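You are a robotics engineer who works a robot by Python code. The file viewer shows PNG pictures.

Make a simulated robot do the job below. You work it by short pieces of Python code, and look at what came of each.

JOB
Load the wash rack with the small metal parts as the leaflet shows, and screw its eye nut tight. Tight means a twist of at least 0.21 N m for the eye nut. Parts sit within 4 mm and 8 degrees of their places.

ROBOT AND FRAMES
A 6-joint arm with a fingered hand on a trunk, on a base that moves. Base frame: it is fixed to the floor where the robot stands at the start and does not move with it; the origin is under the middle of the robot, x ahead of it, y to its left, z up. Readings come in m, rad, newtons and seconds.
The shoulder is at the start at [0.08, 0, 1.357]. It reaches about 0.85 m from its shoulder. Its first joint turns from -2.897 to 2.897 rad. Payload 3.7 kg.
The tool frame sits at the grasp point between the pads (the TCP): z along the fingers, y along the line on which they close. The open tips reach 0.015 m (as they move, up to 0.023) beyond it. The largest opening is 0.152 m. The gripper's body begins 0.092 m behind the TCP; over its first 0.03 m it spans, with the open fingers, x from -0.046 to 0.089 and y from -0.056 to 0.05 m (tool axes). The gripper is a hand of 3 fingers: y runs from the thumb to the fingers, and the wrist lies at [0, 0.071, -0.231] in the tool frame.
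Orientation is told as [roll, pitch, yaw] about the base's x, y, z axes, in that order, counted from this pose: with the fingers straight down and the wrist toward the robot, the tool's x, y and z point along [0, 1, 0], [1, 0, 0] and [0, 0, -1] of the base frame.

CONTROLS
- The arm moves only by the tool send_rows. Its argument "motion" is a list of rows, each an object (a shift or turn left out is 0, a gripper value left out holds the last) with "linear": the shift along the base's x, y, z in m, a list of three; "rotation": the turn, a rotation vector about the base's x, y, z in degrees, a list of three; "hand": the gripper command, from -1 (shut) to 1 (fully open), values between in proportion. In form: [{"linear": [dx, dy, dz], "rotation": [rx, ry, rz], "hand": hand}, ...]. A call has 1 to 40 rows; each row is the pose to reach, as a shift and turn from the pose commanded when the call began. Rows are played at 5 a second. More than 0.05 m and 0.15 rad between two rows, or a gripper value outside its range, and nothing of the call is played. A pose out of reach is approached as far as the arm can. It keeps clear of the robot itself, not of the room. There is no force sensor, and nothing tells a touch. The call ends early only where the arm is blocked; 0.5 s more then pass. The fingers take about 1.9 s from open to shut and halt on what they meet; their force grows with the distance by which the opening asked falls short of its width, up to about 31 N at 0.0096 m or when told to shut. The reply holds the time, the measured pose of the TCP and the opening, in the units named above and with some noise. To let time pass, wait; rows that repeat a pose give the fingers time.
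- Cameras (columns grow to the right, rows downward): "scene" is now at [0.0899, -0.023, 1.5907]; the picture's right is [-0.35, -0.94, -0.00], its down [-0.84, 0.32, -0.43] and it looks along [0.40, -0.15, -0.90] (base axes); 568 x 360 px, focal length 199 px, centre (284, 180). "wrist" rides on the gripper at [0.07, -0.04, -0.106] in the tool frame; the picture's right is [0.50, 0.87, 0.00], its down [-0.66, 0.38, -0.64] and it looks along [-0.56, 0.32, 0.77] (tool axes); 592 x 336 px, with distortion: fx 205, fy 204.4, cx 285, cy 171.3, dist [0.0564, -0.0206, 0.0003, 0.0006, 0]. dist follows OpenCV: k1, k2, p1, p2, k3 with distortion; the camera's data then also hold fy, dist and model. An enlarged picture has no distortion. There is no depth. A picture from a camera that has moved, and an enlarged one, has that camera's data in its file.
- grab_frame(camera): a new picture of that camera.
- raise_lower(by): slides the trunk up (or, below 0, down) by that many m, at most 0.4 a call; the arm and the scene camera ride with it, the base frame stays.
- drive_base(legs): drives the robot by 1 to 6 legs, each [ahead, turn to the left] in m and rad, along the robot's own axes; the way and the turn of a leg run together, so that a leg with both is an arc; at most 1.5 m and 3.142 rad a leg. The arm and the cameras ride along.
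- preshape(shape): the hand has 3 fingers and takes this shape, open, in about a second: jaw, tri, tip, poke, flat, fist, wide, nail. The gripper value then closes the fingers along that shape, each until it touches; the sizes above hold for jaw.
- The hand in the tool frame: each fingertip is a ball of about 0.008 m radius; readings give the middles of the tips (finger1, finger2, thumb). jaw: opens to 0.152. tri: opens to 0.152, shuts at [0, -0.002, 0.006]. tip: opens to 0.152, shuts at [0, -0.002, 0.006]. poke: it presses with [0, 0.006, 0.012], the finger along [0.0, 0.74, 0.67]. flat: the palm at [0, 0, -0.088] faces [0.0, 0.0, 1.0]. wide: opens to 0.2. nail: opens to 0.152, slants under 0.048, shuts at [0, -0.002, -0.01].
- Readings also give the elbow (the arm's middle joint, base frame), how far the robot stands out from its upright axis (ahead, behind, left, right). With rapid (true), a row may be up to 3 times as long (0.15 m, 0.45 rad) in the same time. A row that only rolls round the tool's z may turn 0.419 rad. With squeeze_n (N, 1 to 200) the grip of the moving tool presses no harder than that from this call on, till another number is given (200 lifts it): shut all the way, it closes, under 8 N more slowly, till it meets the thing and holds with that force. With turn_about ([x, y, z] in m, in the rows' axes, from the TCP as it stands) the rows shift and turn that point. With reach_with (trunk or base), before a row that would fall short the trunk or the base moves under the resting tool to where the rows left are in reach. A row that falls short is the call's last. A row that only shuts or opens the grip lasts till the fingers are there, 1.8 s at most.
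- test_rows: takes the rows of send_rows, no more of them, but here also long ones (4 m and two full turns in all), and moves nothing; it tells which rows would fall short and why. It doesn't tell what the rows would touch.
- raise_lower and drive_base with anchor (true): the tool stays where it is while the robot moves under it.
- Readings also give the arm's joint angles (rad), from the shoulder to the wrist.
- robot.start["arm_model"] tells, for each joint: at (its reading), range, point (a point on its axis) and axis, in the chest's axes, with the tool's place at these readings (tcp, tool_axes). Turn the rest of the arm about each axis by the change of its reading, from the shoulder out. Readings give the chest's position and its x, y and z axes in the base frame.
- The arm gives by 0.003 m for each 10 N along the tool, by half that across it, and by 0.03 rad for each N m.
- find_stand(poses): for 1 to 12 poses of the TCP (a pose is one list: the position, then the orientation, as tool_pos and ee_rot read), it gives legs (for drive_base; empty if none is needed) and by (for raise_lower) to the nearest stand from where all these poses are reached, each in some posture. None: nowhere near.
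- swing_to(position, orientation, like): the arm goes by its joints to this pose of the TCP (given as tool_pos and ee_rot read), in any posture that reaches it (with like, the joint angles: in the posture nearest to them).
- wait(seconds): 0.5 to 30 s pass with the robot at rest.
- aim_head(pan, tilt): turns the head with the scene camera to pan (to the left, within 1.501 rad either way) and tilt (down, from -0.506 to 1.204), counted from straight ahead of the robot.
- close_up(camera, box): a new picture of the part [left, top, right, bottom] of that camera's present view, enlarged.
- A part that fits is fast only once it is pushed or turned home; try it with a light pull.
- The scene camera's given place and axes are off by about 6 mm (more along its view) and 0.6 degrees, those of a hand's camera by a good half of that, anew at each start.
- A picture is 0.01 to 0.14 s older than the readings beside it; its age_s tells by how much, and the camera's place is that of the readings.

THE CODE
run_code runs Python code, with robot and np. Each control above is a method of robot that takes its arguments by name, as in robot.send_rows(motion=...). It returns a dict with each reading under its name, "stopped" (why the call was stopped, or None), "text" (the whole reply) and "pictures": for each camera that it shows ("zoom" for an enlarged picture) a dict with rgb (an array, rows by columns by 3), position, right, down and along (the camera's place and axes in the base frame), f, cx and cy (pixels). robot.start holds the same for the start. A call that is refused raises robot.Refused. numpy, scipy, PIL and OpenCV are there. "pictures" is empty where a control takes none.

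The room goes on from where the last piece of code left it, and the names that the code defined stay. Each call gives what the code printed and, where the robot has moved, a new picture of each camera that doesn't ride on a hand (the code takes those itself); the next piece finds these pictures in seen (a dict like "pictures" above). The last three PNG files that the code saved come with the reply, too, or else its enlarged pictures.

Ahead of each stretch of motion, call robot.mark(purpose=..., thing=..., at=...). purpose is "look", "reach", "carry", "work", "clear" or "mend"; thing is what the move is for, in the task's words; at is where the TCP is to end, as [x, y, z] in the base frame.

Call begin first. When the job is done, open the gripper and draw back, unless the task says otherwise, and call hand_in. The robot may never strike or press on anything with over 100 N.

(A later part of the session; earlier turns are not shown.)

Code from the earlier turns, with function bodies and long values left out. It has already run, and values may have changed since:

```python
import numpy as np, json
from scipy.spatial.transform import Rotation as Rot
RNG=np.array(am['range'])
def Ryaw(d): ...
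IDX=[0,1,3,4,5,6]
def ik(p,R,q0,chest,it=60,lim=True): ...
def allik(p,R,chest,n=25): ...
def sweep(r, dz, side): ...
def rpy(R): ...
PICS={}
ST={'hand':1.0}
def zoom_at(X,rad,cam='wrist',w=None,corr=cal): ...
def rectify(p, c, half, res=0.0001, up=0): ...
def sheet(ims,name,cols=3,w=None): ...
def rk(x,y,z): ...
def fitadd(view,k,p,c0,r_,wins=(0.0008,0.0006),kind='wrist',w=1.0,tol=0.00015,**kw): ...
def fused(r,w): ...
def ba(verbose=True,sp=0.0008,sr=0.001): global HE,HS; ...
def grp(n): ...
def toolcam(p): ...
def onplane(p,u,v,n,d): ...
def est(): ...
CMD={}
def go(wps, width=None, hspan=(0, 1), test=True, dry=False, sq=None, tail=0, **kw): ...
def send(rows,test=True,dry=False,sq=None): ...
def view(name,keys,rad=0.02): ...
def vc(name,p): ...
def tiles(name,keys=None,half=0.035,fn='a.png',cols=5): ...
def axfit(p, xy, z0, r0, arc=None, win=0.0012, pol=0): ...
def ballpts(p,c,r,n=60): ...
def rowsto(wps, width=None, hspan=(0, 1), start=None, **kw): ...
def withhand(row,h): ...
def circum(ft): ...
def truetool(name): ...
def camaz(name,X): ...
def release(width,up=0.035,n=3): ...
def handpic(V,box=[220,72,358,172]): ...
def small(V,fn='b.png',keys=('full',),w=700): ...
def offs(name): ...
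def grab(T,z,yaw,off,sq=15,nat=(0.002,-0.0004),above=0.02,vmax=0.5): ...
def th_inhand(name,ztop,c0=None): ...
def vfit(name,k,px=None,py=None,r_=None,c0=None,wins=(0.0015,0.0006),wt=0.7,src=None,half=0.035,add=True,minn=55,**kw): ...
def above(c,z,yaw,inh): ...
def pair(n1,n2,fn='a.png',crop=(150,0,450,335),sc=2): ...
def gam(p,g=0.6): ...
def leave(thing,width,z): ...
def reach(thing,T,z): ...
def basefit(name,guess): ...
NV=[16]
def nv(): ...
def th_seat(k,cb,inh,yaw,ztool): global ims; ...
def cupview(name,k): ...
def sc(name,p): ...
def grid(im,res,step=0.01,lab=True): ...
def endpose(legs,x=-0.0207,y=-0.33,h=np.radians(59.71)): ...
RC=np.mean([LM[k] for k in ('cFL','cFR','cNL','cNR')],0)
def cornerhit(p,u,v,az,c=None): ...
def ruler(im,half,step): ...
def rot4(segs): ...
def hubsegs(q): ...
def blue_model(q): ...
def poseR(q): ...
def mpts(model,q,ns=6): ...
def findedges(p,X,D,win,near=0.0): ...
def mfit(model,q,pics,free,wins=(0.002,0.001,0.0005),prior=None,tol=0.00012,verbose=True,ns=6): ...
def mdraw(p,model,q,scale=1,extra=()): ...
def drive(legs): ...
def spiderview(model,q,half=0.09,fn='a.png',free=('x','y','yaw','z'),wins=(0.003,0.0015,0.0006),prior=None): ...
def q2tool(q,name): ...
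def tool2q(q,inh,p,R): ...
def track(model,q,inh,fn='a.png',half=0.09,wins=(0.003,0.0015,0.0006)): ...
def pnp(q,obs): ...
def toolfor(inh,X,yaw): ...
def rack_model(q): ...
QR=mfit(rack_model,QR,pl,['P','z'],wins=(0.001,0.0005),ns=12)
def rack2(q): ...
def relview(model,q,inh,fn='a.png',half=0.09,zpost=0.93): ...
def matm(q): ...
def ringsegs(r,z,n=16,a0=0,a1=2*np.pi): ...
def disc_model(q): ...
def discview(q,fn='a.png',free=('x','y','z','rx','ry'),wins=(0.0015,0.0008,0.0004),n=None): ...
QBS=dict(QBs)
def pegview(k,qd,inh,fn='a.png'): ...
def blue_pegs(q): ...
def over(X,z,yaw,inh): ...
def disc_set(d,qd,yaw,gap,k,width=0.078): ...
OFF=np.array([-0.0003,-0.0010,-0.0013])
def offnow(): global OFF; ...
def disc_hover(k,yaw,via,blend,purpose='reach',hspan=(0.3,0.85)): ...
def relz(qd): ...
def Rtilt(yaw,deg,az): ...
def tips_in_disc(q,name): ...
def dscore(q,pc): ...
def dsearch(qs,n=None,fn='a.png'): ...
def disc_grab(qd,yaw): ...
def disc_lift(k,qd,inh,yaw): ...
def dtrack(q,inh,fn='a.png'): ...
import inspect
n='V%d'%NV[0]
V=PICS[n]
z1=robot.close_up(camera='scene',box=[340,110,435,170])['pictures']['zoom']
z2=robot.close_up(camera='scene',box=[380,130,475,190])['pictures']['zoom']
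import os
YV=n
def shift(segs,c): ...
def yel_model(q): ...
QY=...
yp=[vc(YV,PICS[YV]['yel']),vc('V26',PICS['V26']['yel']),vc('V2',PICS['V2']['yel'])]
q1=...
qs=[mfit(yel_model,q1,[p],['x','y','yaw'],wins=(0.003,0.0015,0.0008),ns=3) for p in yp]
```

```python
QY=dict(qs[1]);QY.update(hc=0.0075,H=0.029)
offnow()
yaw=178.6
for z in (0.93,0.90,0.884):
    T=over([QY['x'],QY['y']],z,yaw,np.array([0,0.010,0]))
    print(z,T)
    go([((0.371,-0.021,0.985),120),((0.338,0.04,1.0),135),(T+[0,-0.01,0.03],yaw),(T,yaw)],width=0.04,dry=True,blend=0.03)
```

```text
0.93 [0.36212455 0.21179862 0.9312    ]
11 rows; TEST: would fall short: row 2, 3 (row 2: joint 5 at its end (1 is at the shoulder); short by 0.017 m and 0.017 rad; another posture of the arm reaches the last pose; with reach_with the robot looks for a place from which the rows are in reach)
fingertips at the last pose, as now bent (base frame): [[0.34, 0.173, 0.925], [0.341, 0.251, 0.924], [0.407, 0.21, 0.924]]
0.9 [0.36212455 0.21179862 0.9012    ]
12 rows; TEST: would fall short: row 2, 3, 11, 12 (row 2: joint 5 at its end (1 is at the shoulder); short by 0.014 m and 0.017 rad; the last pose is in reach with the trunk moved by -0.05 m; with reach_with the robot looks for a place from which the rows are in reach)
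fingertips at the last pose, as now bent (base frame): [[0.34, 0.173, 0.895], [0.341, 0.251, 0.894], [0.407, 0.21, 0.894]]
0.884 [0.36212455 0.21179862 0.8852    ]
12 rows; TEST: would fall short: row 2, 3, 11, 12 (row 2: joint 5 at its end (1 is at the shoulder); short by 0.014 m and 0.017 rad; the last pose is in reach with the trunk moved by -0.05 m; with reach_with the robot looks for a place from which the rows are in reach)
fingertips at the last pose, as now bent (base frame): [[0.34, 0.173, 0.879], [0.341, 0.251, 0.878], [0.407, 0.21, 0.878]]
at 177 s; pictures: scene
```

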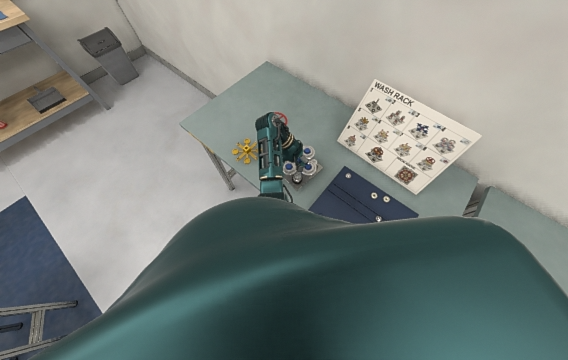

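```python
def red_model(q):
    s=hubsegs(q)
    t,w=q['t'],q['w']
    for sg in (1,-1): s+=[((.02,sg*w,t),(q['ri']-.004,sg*w,t))]
    s+=ringsegs(q['ro'],t,6,np.pi/24,np.pi/2+np.pi/24)+ringsegs(q['ri'],t,4,0.3,np.pi/2)
    return rot4(s)
QW=dict(x=0.58,y=0.22,z=0.8648,yaw=0,a=0.0128,b=0.0066,H=0.02,t=0.003,w=0.004,ro=0.0625,ri=0.051)
pr=vc(YV,PICS[YV]['red'])
print([ (k,[kk for kk in v if 'red' in kk]) for k,v in PICS.items() if any('red' in kk for kk in v)])
ims=[mdraw(pr,red_model,QW,scale=2),ruler(rectify(pr,[0.58,0.22,0.868],0.09,0.00025),0.09,0.01)]
sheet(ims,'a.png',cols=2)
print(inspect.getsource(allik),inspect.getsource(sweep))
```

```text
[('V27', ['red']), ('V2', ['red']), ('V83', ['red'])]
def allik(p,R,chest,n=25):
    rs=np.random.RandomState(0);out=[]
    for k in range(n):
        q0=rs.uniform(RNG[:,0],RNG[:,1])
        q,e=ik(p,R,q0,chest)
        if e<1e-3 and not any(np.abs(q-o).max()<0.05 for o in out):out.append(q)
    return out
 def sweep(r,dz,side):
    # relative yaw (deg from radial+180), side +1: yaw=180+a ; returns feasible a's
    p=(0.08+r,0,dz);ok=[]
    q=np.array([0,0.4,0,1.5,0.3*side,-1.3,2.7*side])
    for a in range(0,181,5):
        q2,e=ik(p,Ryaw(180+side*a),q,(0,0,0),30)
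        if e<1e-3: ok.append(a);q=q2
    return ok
at 177 s; pictures: none, as the robot has not moved
```

```python
rp=[vc(k,PICS[k]['red']) for k in ('V83','V27','V2')]
sheet([mdraw(p,red_model,QW,scale=1) for p in rp]+[ruler(rectify(rp[1],[0.58,0.22,0.868],0.09,0.0004),0.09,0.01)],'a.png',cols=2,w=800)
```

```text
at 177 s; pictures: a.png
```

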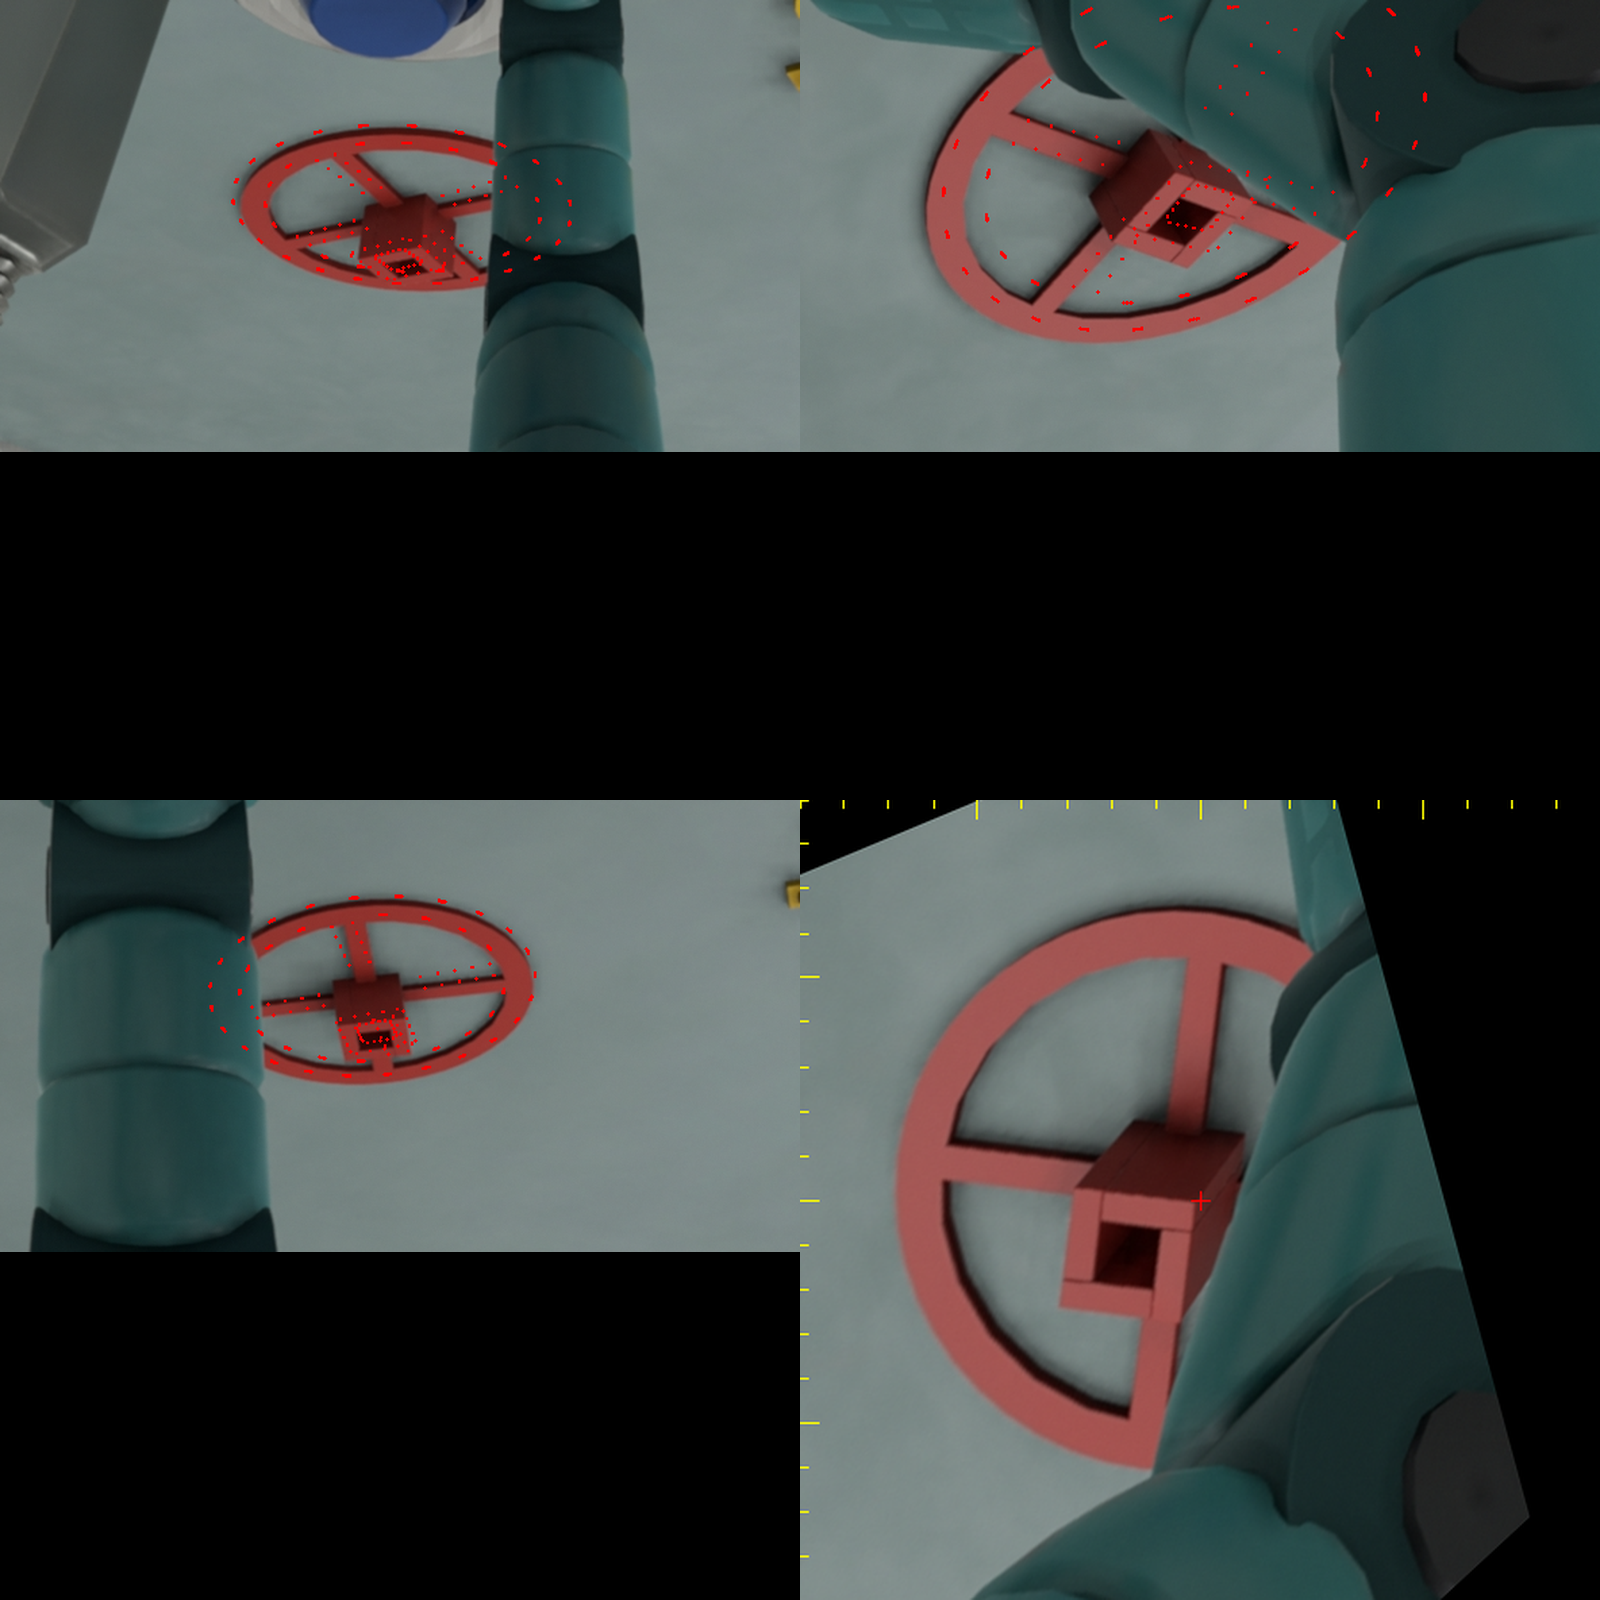

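```python
QW.update(x=0.583,y=0.2245,yaw=np.radians(-6),ro=0.063,ri=0.052)
QW=mfit(red_model,QW,[rp[1]],['x','y','yaw','ro','ri','H'],wins=(0.002,0.001,0.0006),ns=3)
def feas(base,h,X,psi,cz=1.42):
    Q=Rot.from_euler('z',-h).as_matrix();p=Q@(np.array(X)-[base[0],base[1],cz]);R=Q@Ryaw(psi)
    rad=np.arctan2(p[1],p[0]-0.08)
    q,e=ik(p,R,[-rad,0.5,0,1.4,-0.7,-1.6,-2.0],(0,0,0),50)
    m=np.minimum(q-RNG[:,0],RNG[:,1]-q)[IDX].min()
    return e<1e-3 and m>0.02,q
def yr(base,h,X,cz=1.42):
    sh=np.array(base)+0.08*np.array([np.cos(h),np.sin(h)]);rad=np.degrees(np.arctan2(X[1]-sh[1],X[0]-sh[0]))
    ps=[p for p in range(int(rad/3)*3+60,int(rad)+180,3) if feas(base,h,X,p,cz)[0]]
    return (min(ps),max(ps)) if ps else None
b0=np.array([-0.0255,-0.331]);h0=np.radians(59.04)
def arc(b,h,s,t):
    if abs(t)<1e-6: return b+s*np.array([np.cos(h),np.sin(h)]),h
    R=s/t;return b+R*np.array([np.sin(h+t)-np.sin(h),np.cos(h)-np.cos(h+t)]),h+t
TG={'yel':(0.362,0.211,0.885),'red':(0.593,0.224,0.878),'top':(0.44,-0.032,1.06),'mid':(0.44,-0.032,0.985),'ring1':(0.54,-0.421,0.885),'cap3':(0.355,-0.523,0.885),'nut':(0.305,-0.63,0.89)}
for s,t in [(0,0),(0.08,0),(0.15,0),(0.2,0),(0.15,-0.3),(0.2,-0.35),(0.25,-0.4)]:
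    b,h=arc(b0,h0,s,t);print(s,t,b.round(3),round(np.degrees(h)),{k:yr(b,h,X) for k,X in TG.items()})
```

```text
{'x': 581.85, 'y': 225.59, 'yaw': -7.12, 'ro': 62.99, 'ri': 52.55, 'H': 20.06} inl 107 / 115
0 0 [-0.026 -0.331] 59 {'yel': (207, 228), 'red': None, 'top': (132, 195), 'mid': (111, 198), 'ring1': (96, 156), 'cap3': (24, 135), 'nut': (9, 120)}
0.08 0 [ 0.016 -0.262] 59 {'yel': (132, 225), 'red': None, 'top': (141, 189), 'mid': (120, 192), 'ring1': (78, 147), 'cap3': (15, 123), 'nut': (12, 111)}
0.15 0 [ 0.052 -0.202] 59 {'yel': (111, 225), 'red': None, 'top': (150, 183), 'mid': (123, 186), 'ring1': (66, 138), 'cap3': (6, 117), 'nut': (36, 105)}
0.2 0 [ 0.077 -0.159] 59 {'yel': (123, 222), 'red': (171, 207), 'top': (153, 177), 'mid': (120, 180), 'ring1': (66, 135), 'cap3': (6, 111), 'nut': (60, 102)}
0.15 -0.3 [ 0.07  -0.216] 42 {'yel': (117, 231), 'red': None, 'top': (162, 189), 'mid': (132, 192), 'ring1': (30, 141), 'cap3': (6, 114), 'nut': (0, 102)}
0.2 -0.35 [ 0.105 -0.181] 39 {'yel': (132, 231), 'red': (162, 213), 'top': (171, 186), 'mid': (135, 189), 'ring1': (24, 135), 'cap3': (-3, 108), 'nut': (12, 96)}
0.25 -0.4 [ 0.142 -0.148] 36 {'yel': (144, 234), 'red': (120, 213), 'top': None, 'mid': (135, 186), 'ring1': (18, 129), 'cap3': (-9, 102), 'nut': (24, 93)}
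at 177 s; pictures: none, as the robot has not moved
```

```python
robot.mark(purpose='clear',thing='disc',at=[0.374,-0.024,0.975])
yaw=178.6
T=over([QY['x'],QY['y']],0.928,yaw,np.array([0,0.010,0]))
pre=T-0.08*np.array([np.cos(h0),np.sin(h0),0])
r1=rowsto([((0.374,-0.024,0.978),131),((0.335,0.025,0.985),146),(pre,yaw)],width=0.042,hspan=(0.45,1),blend=0.02)
print(robot.test_rows(motion=r1)['text'])
for r_ in r1: print((CMD['p']+r_['linear']).round(3),round(120+r_['rotation'][2],1),r_.get('hand'))
```

```text
every row is in reach
fingertips at the last pose, as now bent (base frame): [[0.298, 0.105, 0.923], [0.299, 0.183, 0.922], [0.365, 0.141, 0.922]]
[ 0.376 -0.024  0.954] 122.7 None
[ 0.374 -0.023  0.968] 127.7 None
[ 0.363 -0.011  0.98 ] 135.0 None
[0.344 0.014 0.983] 142.7 None
[0.333 0.041 0.977] 150.5 -0.052631578947368446
[0.33  0.069 0.964] 158.2 -0.13157894736842102
[0.326 0.097 0.951] 165.9 -0.21052631578947362
[0.324 0.121 0.94 ] 172.4 -0.28947368421052627
[0.322 0.136 0.932] 176.7 -0.36842105263157887
[0.321 0.143 0.929] 178.6 -0.4473684210526315
at 177 s; pictures: scene
```

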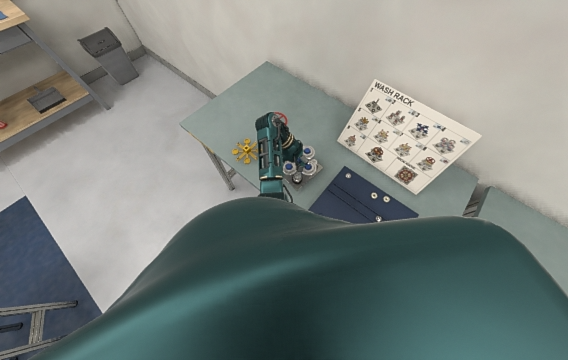

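```python
reach('yellow spider',T,0.885)
send(r1)
drive([[0.08,0.0]])
offnow()
n,q=spiderview(yel_model,QY,free=('x','y','yaw'),wins=(0.004,0.002,0.0008))
p,R=truetool(n);print(p,rpy(R),R.T@(np.array([q['x'],q['y'],q['z']])-p))
```

```text
t 179.6 rows 10 stopped None | tcp [0.3212 0.1426 0.9278] rpy [  0.32   0.49 178.78] | off mm [ 0.2 -0.6 -1.4] | w 0.0428 chest 1.4202
    3 readings - cmd: [ 0.7 -1.5 -0.9] [ 0.1 -0.6 -1.7] [-0.2  0.2 -1.5]
t 181.3 stopped None base [ 0.0166 -0.2618  0.    ] 59.07 cmd [0.3623 0.2124 0.9292] [  0.     0.   178.63] est [0.3618 0.2106 0.928 ] [1.6000e-01 3.1000e-01 1.7872e+02]
{'x': 350.81, 'y': 209.98, 'yaw': -1.09} inl 150 / 450
V84
[0.36181006 0.2106036  0.92795006] [1.64909782e-01 3.08202822e-01 1.78720848e+02] [0.00068576 0.0113185  0.06309232]
at 181 s; pictures: scene, a.png
```

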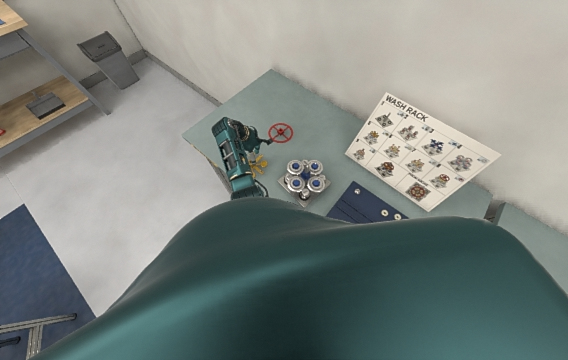

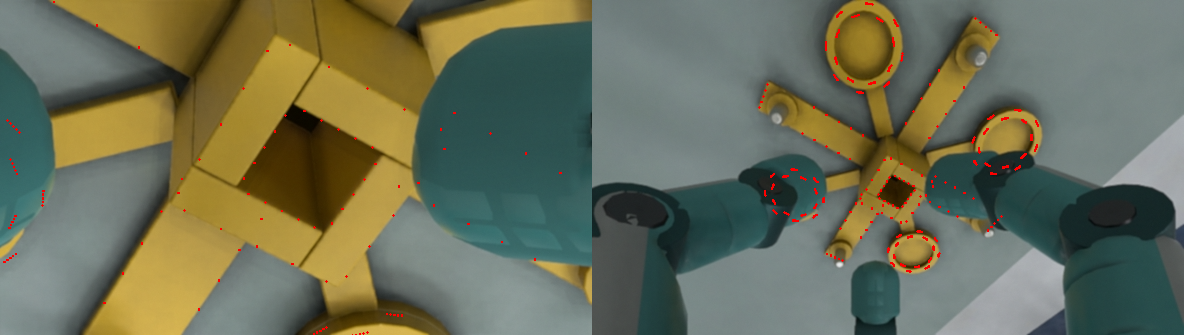

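```python
V=PICS[n];V['mid']=zoom_at([q['x'],q['y'],0.868],0.06,w=V['full'])
pp=[vc(n,V[k]) for k in ('hub','all','mid')]
qa=mfit(yel_model,q,pp,['x','y','yaw','H','a','b','rc','hc','ro','ri','L','w','t'],wins=(0.0012,0.0008,0.0005),ns=5,prior={'t':(0.003,0.0003)})
sheet([mdraw(p,yel_model,qa,scale=2) for p in (pp[0],pp[2])],'a.png',cols=1)
```

```text
{'x': 350.64, 'y': 210.34, 'yaw': -1.38, 'H': 28.27, 'a': 12.98, 'b': 6.65, 'rc': 56.41, 'hc': 7.18, 'ro': 15.54, 'ri': 12.03, 'L': 70.48, 'w': 6.98, 't': 3.0} inl 542 / 689
at 181 s; pictures: a.png
```

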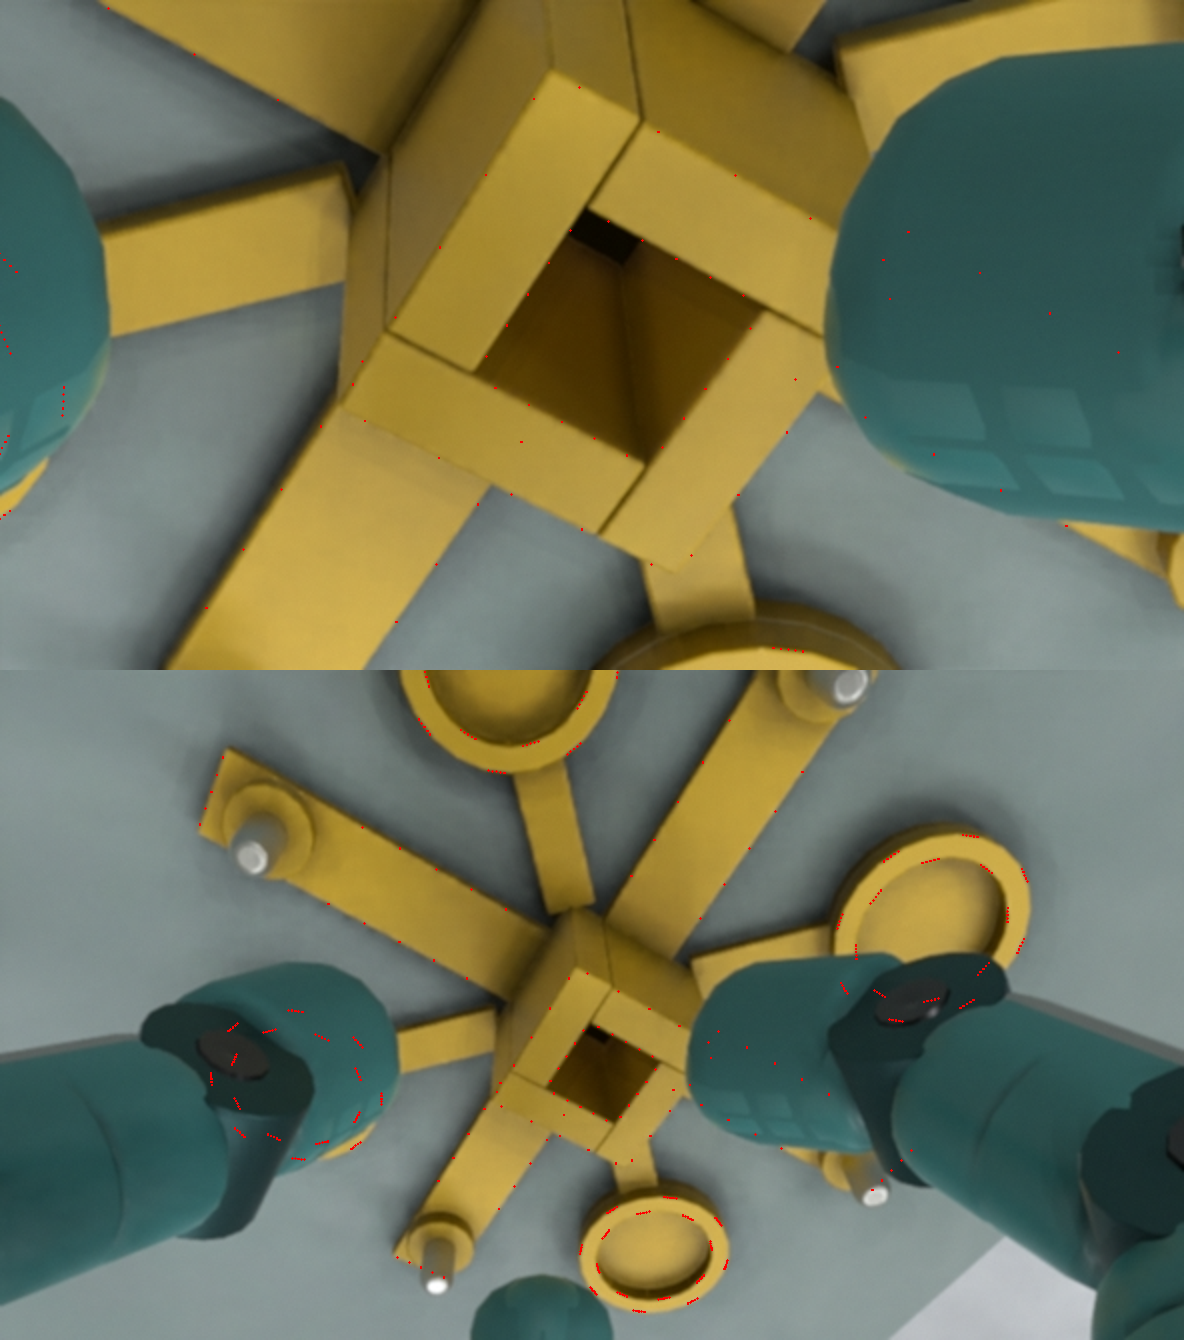

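```python
QY=qa;n0=n
off=offs(n0);yaw=178.62
Tt=np.array([QY['x'],QY['y'],0.8838])-Ryaw(yaw)@np.array([0,0.0103,0])
g=Tt-off;print(g-CMD['p'])
reach('yellow spider',Tt,0.8838)
send(rowsto([(g+[0,0,0.02],yaw),(g,yaw)],width=0.039,hspan=(0,0.6),blend=0.008,vmax=0.4,vend=0.12))
send([{'linear':[0,0,0],'rotation':[0,0,0],'hand':-1.0}],sq=15,test=False)
print(ST['last']['fingertips'])
n,qy=spiderview(yel_model,QY,free=('x','y','yaw','z','rx','ry'),wins=(0.003,0.0015,0.0006));INY=q2tool(qy,n);print((INY[0]*1000).round(1),INY[1][:,2].round(3))
```

```text
[-0.00087562 -0.00051094 -0.04415006]
t 182.5 rows 4 stopped None | tcp [0.3622 0.2107 0.8847] rpy [1.7000e-01 3.4000e-01 1.7868e+02] | off mm [ 0.7 -1.2 -0.3] | w 0.0388 chest 1.42
    3 readings - cmd: [ 1.5 -1.4  0.6] [ 0.7 -1.1 -0.6] [-0.1 -1.1 -0.9]
t 184.6 rows 1 stopped None | tcp [0.3615 0.2109 0.8842] rpy [  0.19   0.29 178.67] | off mm [ 0.1 -1.  -0.8] | w 0.0167 chest 1.42
    3 readings - cmd: [-0.1 -1.1 -0.1] [ 0.6 -1.3 -1.1] [-0.4 -0.7 -1.2]
[[0.0181, 0.0109, 0.0063], [-0.0191, 0.0114, 0.0066], [-0.0004, -0.0083, 0.0052]]
Traceback (most recent call last):
  File "code125", line 9, in <module>
    n,qy=spiderview(yel_model,QY,free=('x','y','yaw','z','rx','ry'),wins=(0.003,0.0015,0.0006));INY=q2tool(qy,n);print((INY[0]*1000).round(1),INY[1][:,2].round(3))
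         ~~~~~~~~~~^^^^^^^^^^^^^^^^^^^^^^^^^^^^^^^^^^^^^^^^^^^^^^^^^^^^^^^^^^^^^^^^^^^^^^^^^^^^
  File "code57", line 18, in spiderview
    q2=mfit(model,q,pics,list(free),wins=wins,prior=prior)
  File "code55", line 50, in mfit
    s=least_squares(res,[q[k] for k in free],x_scale=[0.02 if k in('yaw','rx','ry') else 1e-3 for k in free]);q.update(zip(free,s.x))
                         ~^^^
KeyError: 'rx'
at 185 s; pictures: scene, 831_zoom.png, 832_zoom.png
```

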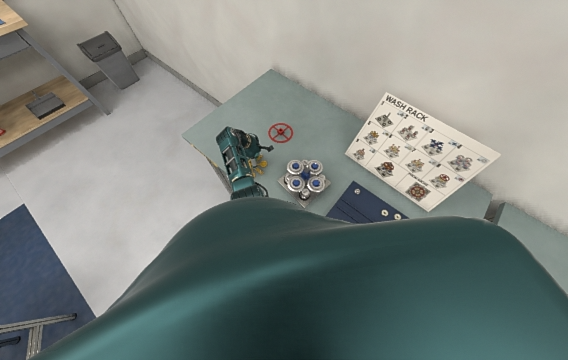

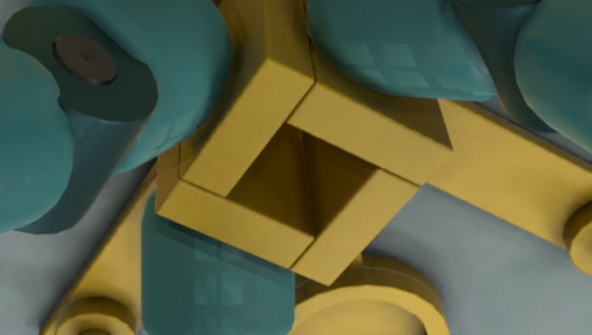

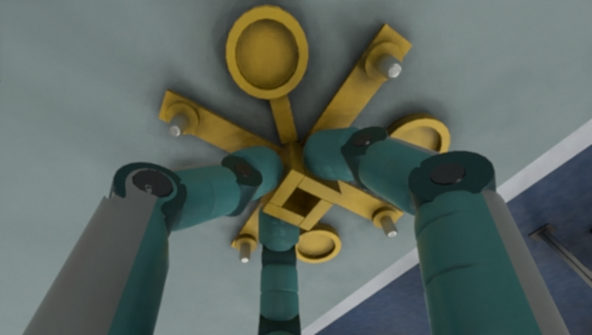

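```python
QY.update(rx=0,ry=0)
n,qy=spiderview(yel_model,QY,free=('x','y','yaw','z','rx','ry'),wins=(0.003,0.0015,0.0006),fn='b.png');INY=q2tool(qy,n);print((INY[0]*1000).round(1),INY[1][:,2].round(3))
robot.mark(purpose='carry',thing='yellow spider',at=[0.442,-0.033,0.983])
send([{'linear':[0,0,z],'rotation':[0,0,0]} for z in (0.004,0.011,0.019,0.03)])
n,qy,INY=track(yel_model,qy,INY);print(ST['last']['fingertips'])
```

```text
{'x': 349.76, 'y': 211.59, 'yaw': -1.31, 'z': 865.29, 'rx': 0.08, 'ry': -0.46} inl 354 / 499
V86
[-0.5 11.9 18.9] [ 0.005  0.003 -1.   ]
t 185.9 rows 4 stopped None | tcp [0.3614 0.2098 0.9133] rpy [  0.22   0.38 178.76] | off mm [-0.1 -2.  -1.7] | w 0.0167 chest 1.42
    3 readings - cmd: [ 1.3 -3.1 -1.9] [-0.3 -1.9 -1.5] [-1.2 -1.2 -1.7]
{'x': 350.43, 'y': 210.39, 'yaw': -1.21, 'z': 894.18, 'rx': -0.41, 'ry': -3.42} inl 362 / 530
V87
  in tool: bottom [-0.4  11.12 19.06] grip level [-0.43 11.99  2.81] axis [-0.002  0.053 -0.999] t 185.9
[[0.0183, 0.0104, 0.0051], [-0.0176, 0.0108, 0.0064], [-0.0001, -0.0068, 0.0037]]
at 186 s; pictures: scene, b.png, a.png
```

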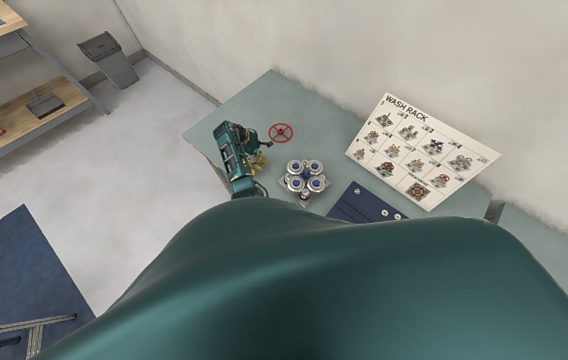

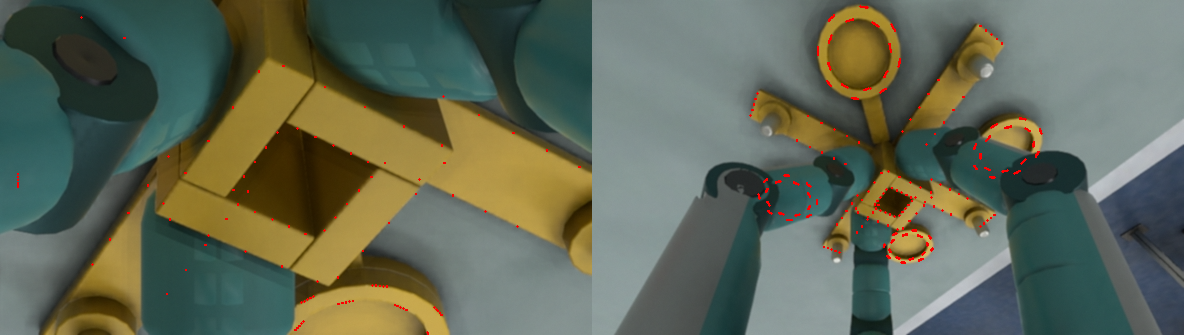

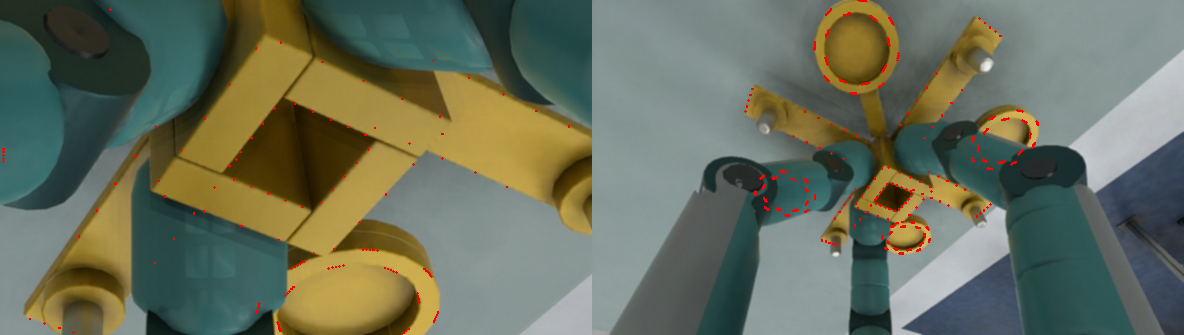

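```python
offnow()
Pt,Rt=toolfor(INY,[RC[0],RC[1],1.032],QR['yaw']);g=Pt-OFF
print(g,rpy(Rt))
a=CMD['p']
mid=np.array([0.39,0.13,g[2]+0.012]);Rm=Rot.from_rotvec(0.5*Rot.from_matrix(Rt@CMD['R'].T).as_rotvec()).as_matrix()@CMD['R']
rows=rowsto([(mid,Rm),(g+[0,0,0.008],Rt),(g,Rt)],blend=[0.04,0.01],vmax=0.7,vend=0.15)
for r_ in rows: print((CMD['p']+r_['linear']).round(3))
send(rows)
n,qy,INY,d=relview(yel_model,qy,INY,zpost=0.99)
```

```text
[ 0.44354354 -0.03261808  1.05183625] [-1.13340309e-01 -3.04831812e+00  1.71192126e+02]
[0.364 0.205 0.928]
[0.369 0.191 0.952]
[0.374 0.177 0.978]
[0.379 0.163 1.005]
[0.384 0.148 1.031]
[0.39  0.129 1.053]
[0.399 0.102 1.062]
[0.409 0.073 1.062]
[0.418 0.045 1.062]
[0.428 0.016 1.061]
[ 0.437 -0.013  1.06 ]
[ 0.443 -0.031  1.058]
[ 0.444 -0.033  1.052]
t 189.0 rows 13 stopped None | tcp [ 0.4446 -0.0342  1.0495] rpy [ 7.0000e-02 -2.6100e+00  1.7123e+02] | off mm [ 1.  -1.6 -2.3] | w 0.0164 chest 1.42
    3 readings - cmd: [ 1.1 -2.3 -1.2] [ 1.6 -1.8 -2.7] [ 0.4 -0.7 -3. ]
{'x': 432.57, 'y': -31.92, 'yaw': -8.63, 'z': 1031.02, 'rx': -0.55, 'ry': 0.08} inl 315 / 505
V88
  in tool: bottom [-0.44 11.36 19.04] grip level [-0.58 12.1   2.79] axis [-0.008  0.046 -0.999] t 189.0
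{'x': 432.17, 'y': -32.08} inl 38 / 135
rack-part mm [-0.4  -0.16  0.  ] yaw err 0.17
at 189 s; pictures: scene, a.png
```

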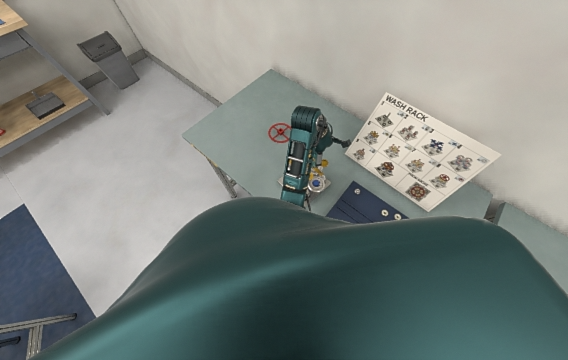

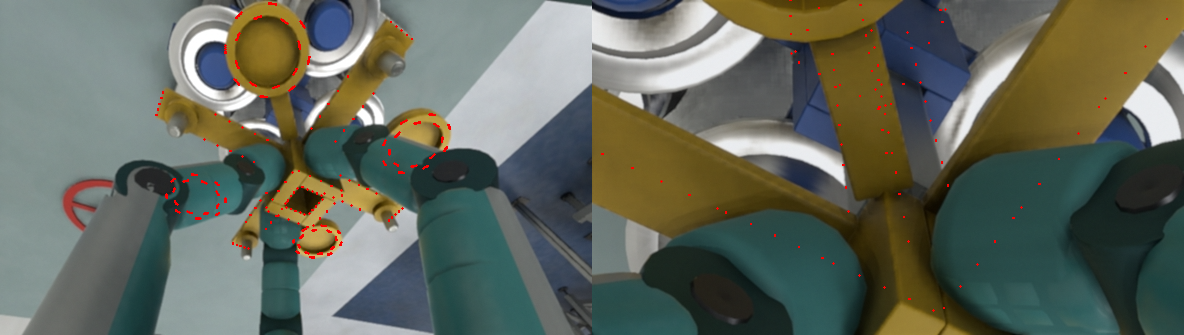

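```python
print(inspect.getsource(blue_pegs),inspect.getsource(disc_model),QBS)
V=PICS[n];V['blue']=zoom_at([RC[0],RC[1],0.945],0.045,w=V['full'])
pb=[vc(n,V['post']),vc(n,V['blue'])]
def lower_model(q):
    s=blue_pegs(q)
    a,H=0.0128,q['H']
    s+=rot4([((a,-a*.85,H),(a,a*.85,H)),((a,a,0.008),(a,a,H-0.002)),((0.006,0.006,H+0.003),(0.006,0.006,0.074))])
    return s
qb=mfit(lower_model,QBS,pb,['x','y'],wins=(0.0015,0.0008,0.0004),ns=6)
sheet([mdraw(p,lower_model,qb,scale=2) for p in pb],'a.png',cols=1)
```

```text
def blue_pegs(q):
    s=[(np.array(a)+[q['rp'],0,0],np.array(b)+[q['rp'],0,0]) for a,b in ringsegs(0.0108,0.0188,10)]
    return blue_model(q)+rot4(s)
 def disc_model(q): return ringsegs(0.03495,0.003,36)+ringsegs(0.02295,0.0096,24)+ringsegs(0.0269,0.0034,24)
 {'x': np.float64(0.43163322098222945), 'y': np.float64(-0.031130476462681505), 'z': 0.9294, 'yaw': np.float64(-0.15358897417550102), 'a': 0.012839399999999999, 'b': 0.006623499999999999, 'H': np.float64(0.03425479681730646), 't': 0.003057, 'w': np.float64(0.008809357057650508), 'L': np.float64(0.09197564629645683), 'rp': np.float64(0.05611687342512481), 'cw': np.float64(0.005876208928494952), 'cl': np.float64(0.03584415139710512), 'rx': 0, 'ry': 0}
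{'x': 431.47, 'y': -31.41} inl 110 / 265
at 189 s; pictures: a.png
```

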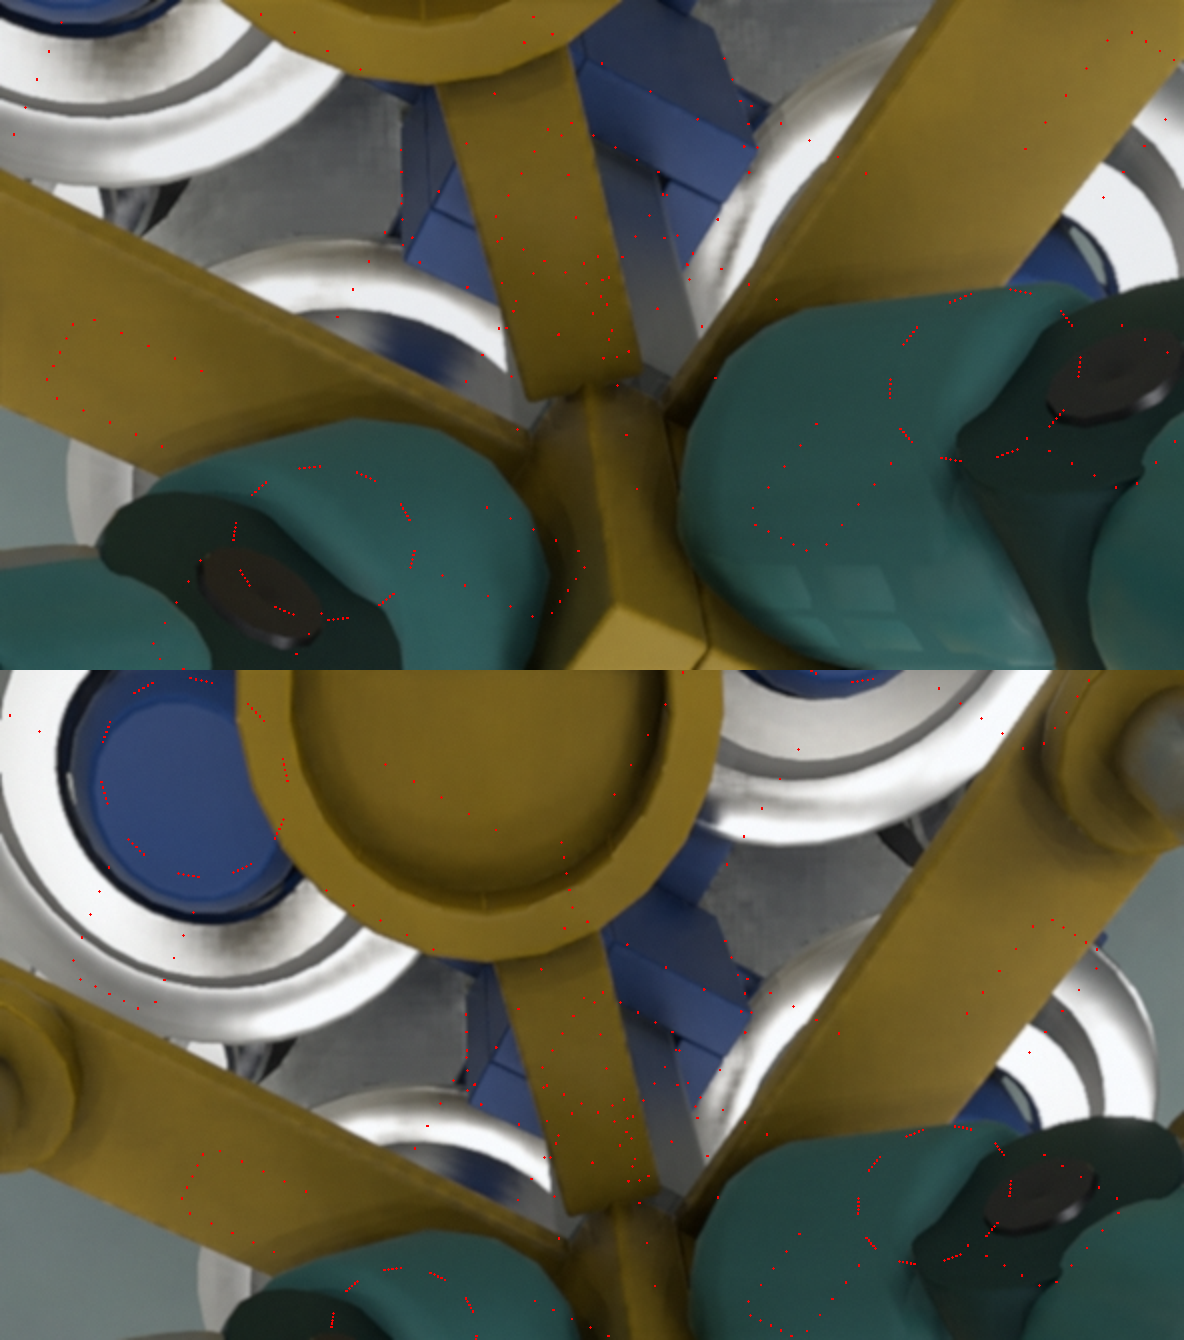

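```python
g=CMD['p']+[-0.0006,0.0002,1.012-qy['z']]
send(rowsto([(g,CMD['R'])],vmax=0.2,vstart=0.12,vend=0.08))
def rel2(model,q,inh,half=0.09):
    n,q2,i2=track(model,q,inh,wins=(0.002,0.001,0.0005),half=half);V=PICS[n]
    V['post']=zoom_at([RC[0],RC[1],0.975],0.03,w=V['full']);V['blue']=zoom_at([RC[0],RC[1],0.945],0.045,w=V['full'])
    pb=[vc(n,V['post']),vc(n,V['blue'])]
    qb=mfit(lower_model,QBS,pb,['x','y'],wins=(0.0015,0.0008,0.0004),ns=6)
    sheet([mdraw(pb[0],lower_model,qb),mdraw(vc(n,V['hub']),model,q2)],'a.png',cols=2,w=800)
    d=np.array([qb['x']+0.0003-q2['x'],qb['y']-0.0003-q2['y'],0]);print('post-part',(d*1000).round(2),'map',((np.array(RC[:2])-[q2['x'],q2['y']])*1000).round(2));return n,q2,i2,d
n,qy,INY,d=rel2(yel_model,qy,INY)
```

```text
t 190.3 rows 4 stopped None | tcp [ 0.4431 -0.0336  1.0308] rpy [ 1.0000e-01 -2.5500e+00  1.7121e+02] | off mm [ 0.2 -1.2 -2.1] | w 0.0165 chest 1.42
    3 readings - cmd: [ 0.7 -1.4 -1.6] [ 0.4 -1.4 -2.2] [-0.6 -0.9 -2.4]
{'x': 431.08, 'y': -31.38, 'yaw': -8.66, 'z': 1012.27, 'rx': -0.37, 'ry': 0.33} inl 332 / 520
V89
  in tool: bottom [-0.44 11.39 19.01] grip level [-0.53 12.04  2.75] axis [-0.006  0.04  -0.999] t 190.3
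{'x': 431.69, 'y': -30.56} inl 164 / 336
post-part [0.9  0.52 0.  ] map [ 0.85 -0.15]
at 190 s; pictures: scene, a.png
```

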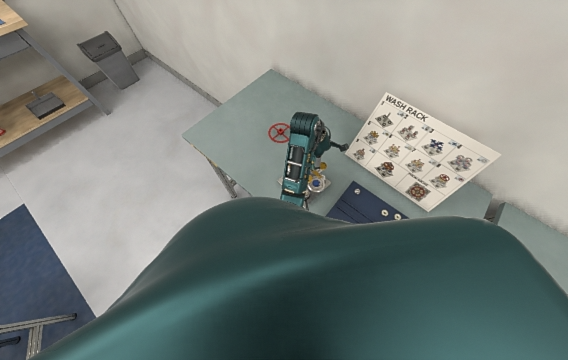

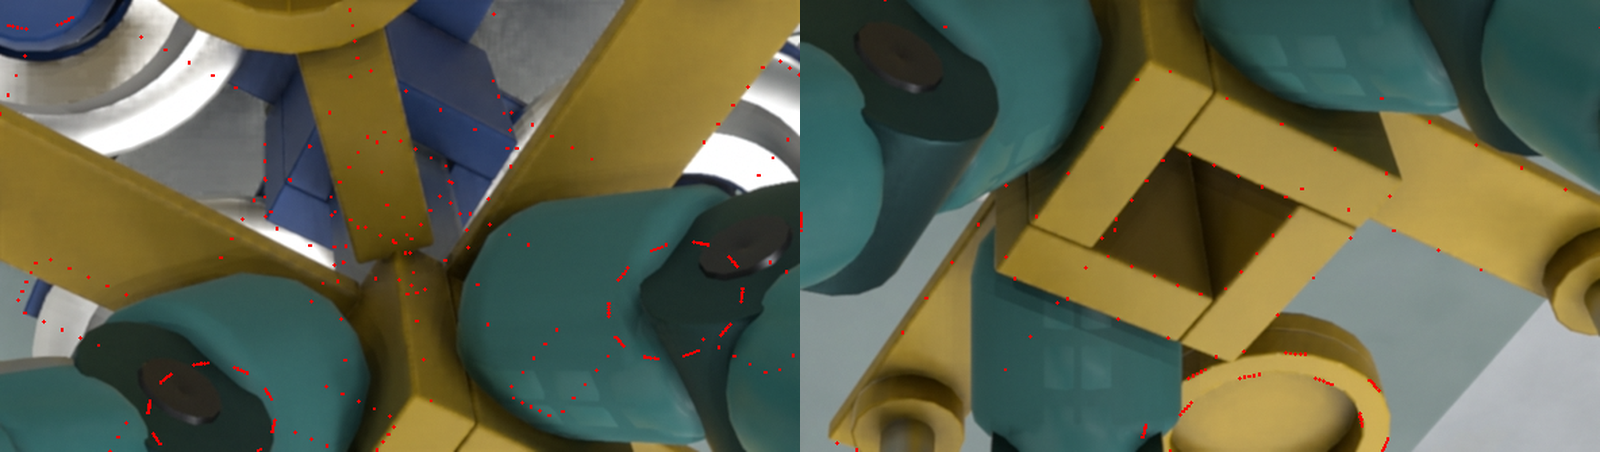

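```python
g=CMD['p']+[0.0005,0.0002,0.998-qy['z']]
send(rowsto([(g,CMD['R'])],vmax=0.1,vstart=0.07,vend=0.08))
n,qy,INY,d=rel2(yel_model,qy,INY);print(ST['last']['fingertips'])
```

```text
t 191.6 rows 4 stopped None | tcp [ 0.4435 -0.0334  1.0166] rpy [ 4.0000e-02 -2.6400e+00  1.7122e+02] | off mm [ 0.  -1.2 -2. ] | w 0.0167 chest 1.42
    3 readings - cmd: [ 0.8 -1.7 -1.8] [-0.1 -1.2 -1.7] [-0.6 -0.8 -2.3]
{'x': 431.46, 'y': -31.15, 'yaw': -8.69, 'z': 998.1, 'rx': -0.33, 'ry': 0.23} inl 333 / 516
V90
  in tool: bottom [-0.44 11.34 19.02] grip level [-0.54 12.04  2.76] axis [-0.006  0.043 -0.999] t 191.6
{'x': 431.22, 'y': -30.64} inl 152 / 364
post-part [0.06 0.21 0.  ] map [ 0.47 -0.38]
[[0.0178, 0.01, 0.0049], [-0.0176, 0.0108, 0.0064], [0.0002, -0.0068, 0.0056]]
at 192 s; pictures: scene, a.png
```

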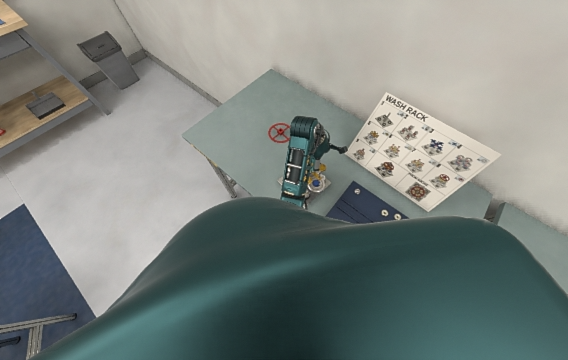

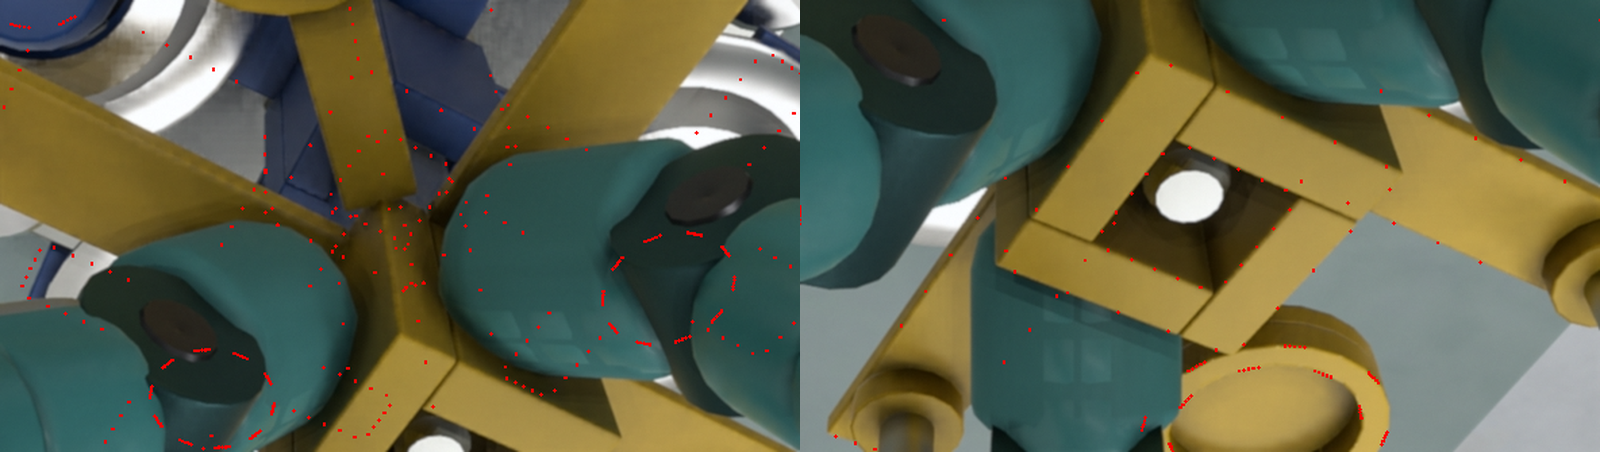

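```python
g=CMD['p']+[0.0001,0.0,0.9635-qy['z']]
send(rowsto([(g,CMD['R'])],vmax=0.22,vstart=0.15,vend=0.07))
n,qy,INY=track(yel_model,qy,INY,fn='b.png')
if abs(qy['z']-0.9637)<0.002:
    leave('yellow spider',0.042,1.05)
    n,qy=spiderview(yel_model,qy,free=('x','y','yaw','z','rx','ry'),wins=(0.002,0.001,0.0005));print(ST['last']['fingertips'])
```

```text
t 193.1 rows 5 stopped None | tcp [ 0.4433 -0.0336  0.9825] rpy [ 1.0000e-02 -2.5100e+00  1.7121e+02] | off mm [-0.3 -1.4 -1.5] | w 0.0155 chest 1.4187
    3 readings - cmd: [ 0.1 -1.4 -0.9] [ 0.1 -1.4 -0.8] [-0.9 -1.3 -2.7]
{'x': 430.91, 'y': -31.07, 'yaw': -8.67, 'z': 964.01, 'rx': 0.36, 'ry': 1.02} inl 262 / 494
V91
  in tool: bottom [-0.61 11.78 19.02] grip level [-0.55 12.19  2.75] axis [ 0.004  0.025 -1.   ] t 193.1
t 194.6 rows 1 stopped None | tcp [ 0.4433 -0.0335  0.9825] rpy [-3.000e-02 -2.570e+00  1.712e+02] | off mm [-0.3 -1.3 -1.4] | w 0.0441 chest 1.4187
    3 readings - cmd: [ 0.2 -1.4 -0.9] [ 0.2 -1.4 -0.8] [-1.1 -1.  -2.6]
{'x': 430.55, 'y': -30.93, 'yaw': -8.74, 'z': 962.15, 'rx': 0.16, 'ry': 0.15} inl 320 / 495
V92
[[0.0272, 0.0146, 0.0056], [-0.026, 0.0148, 0.0063], [-0.0001, -0.0291, 0.0068]]
at 195 s; pictures: scene, b.png, a.png
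```

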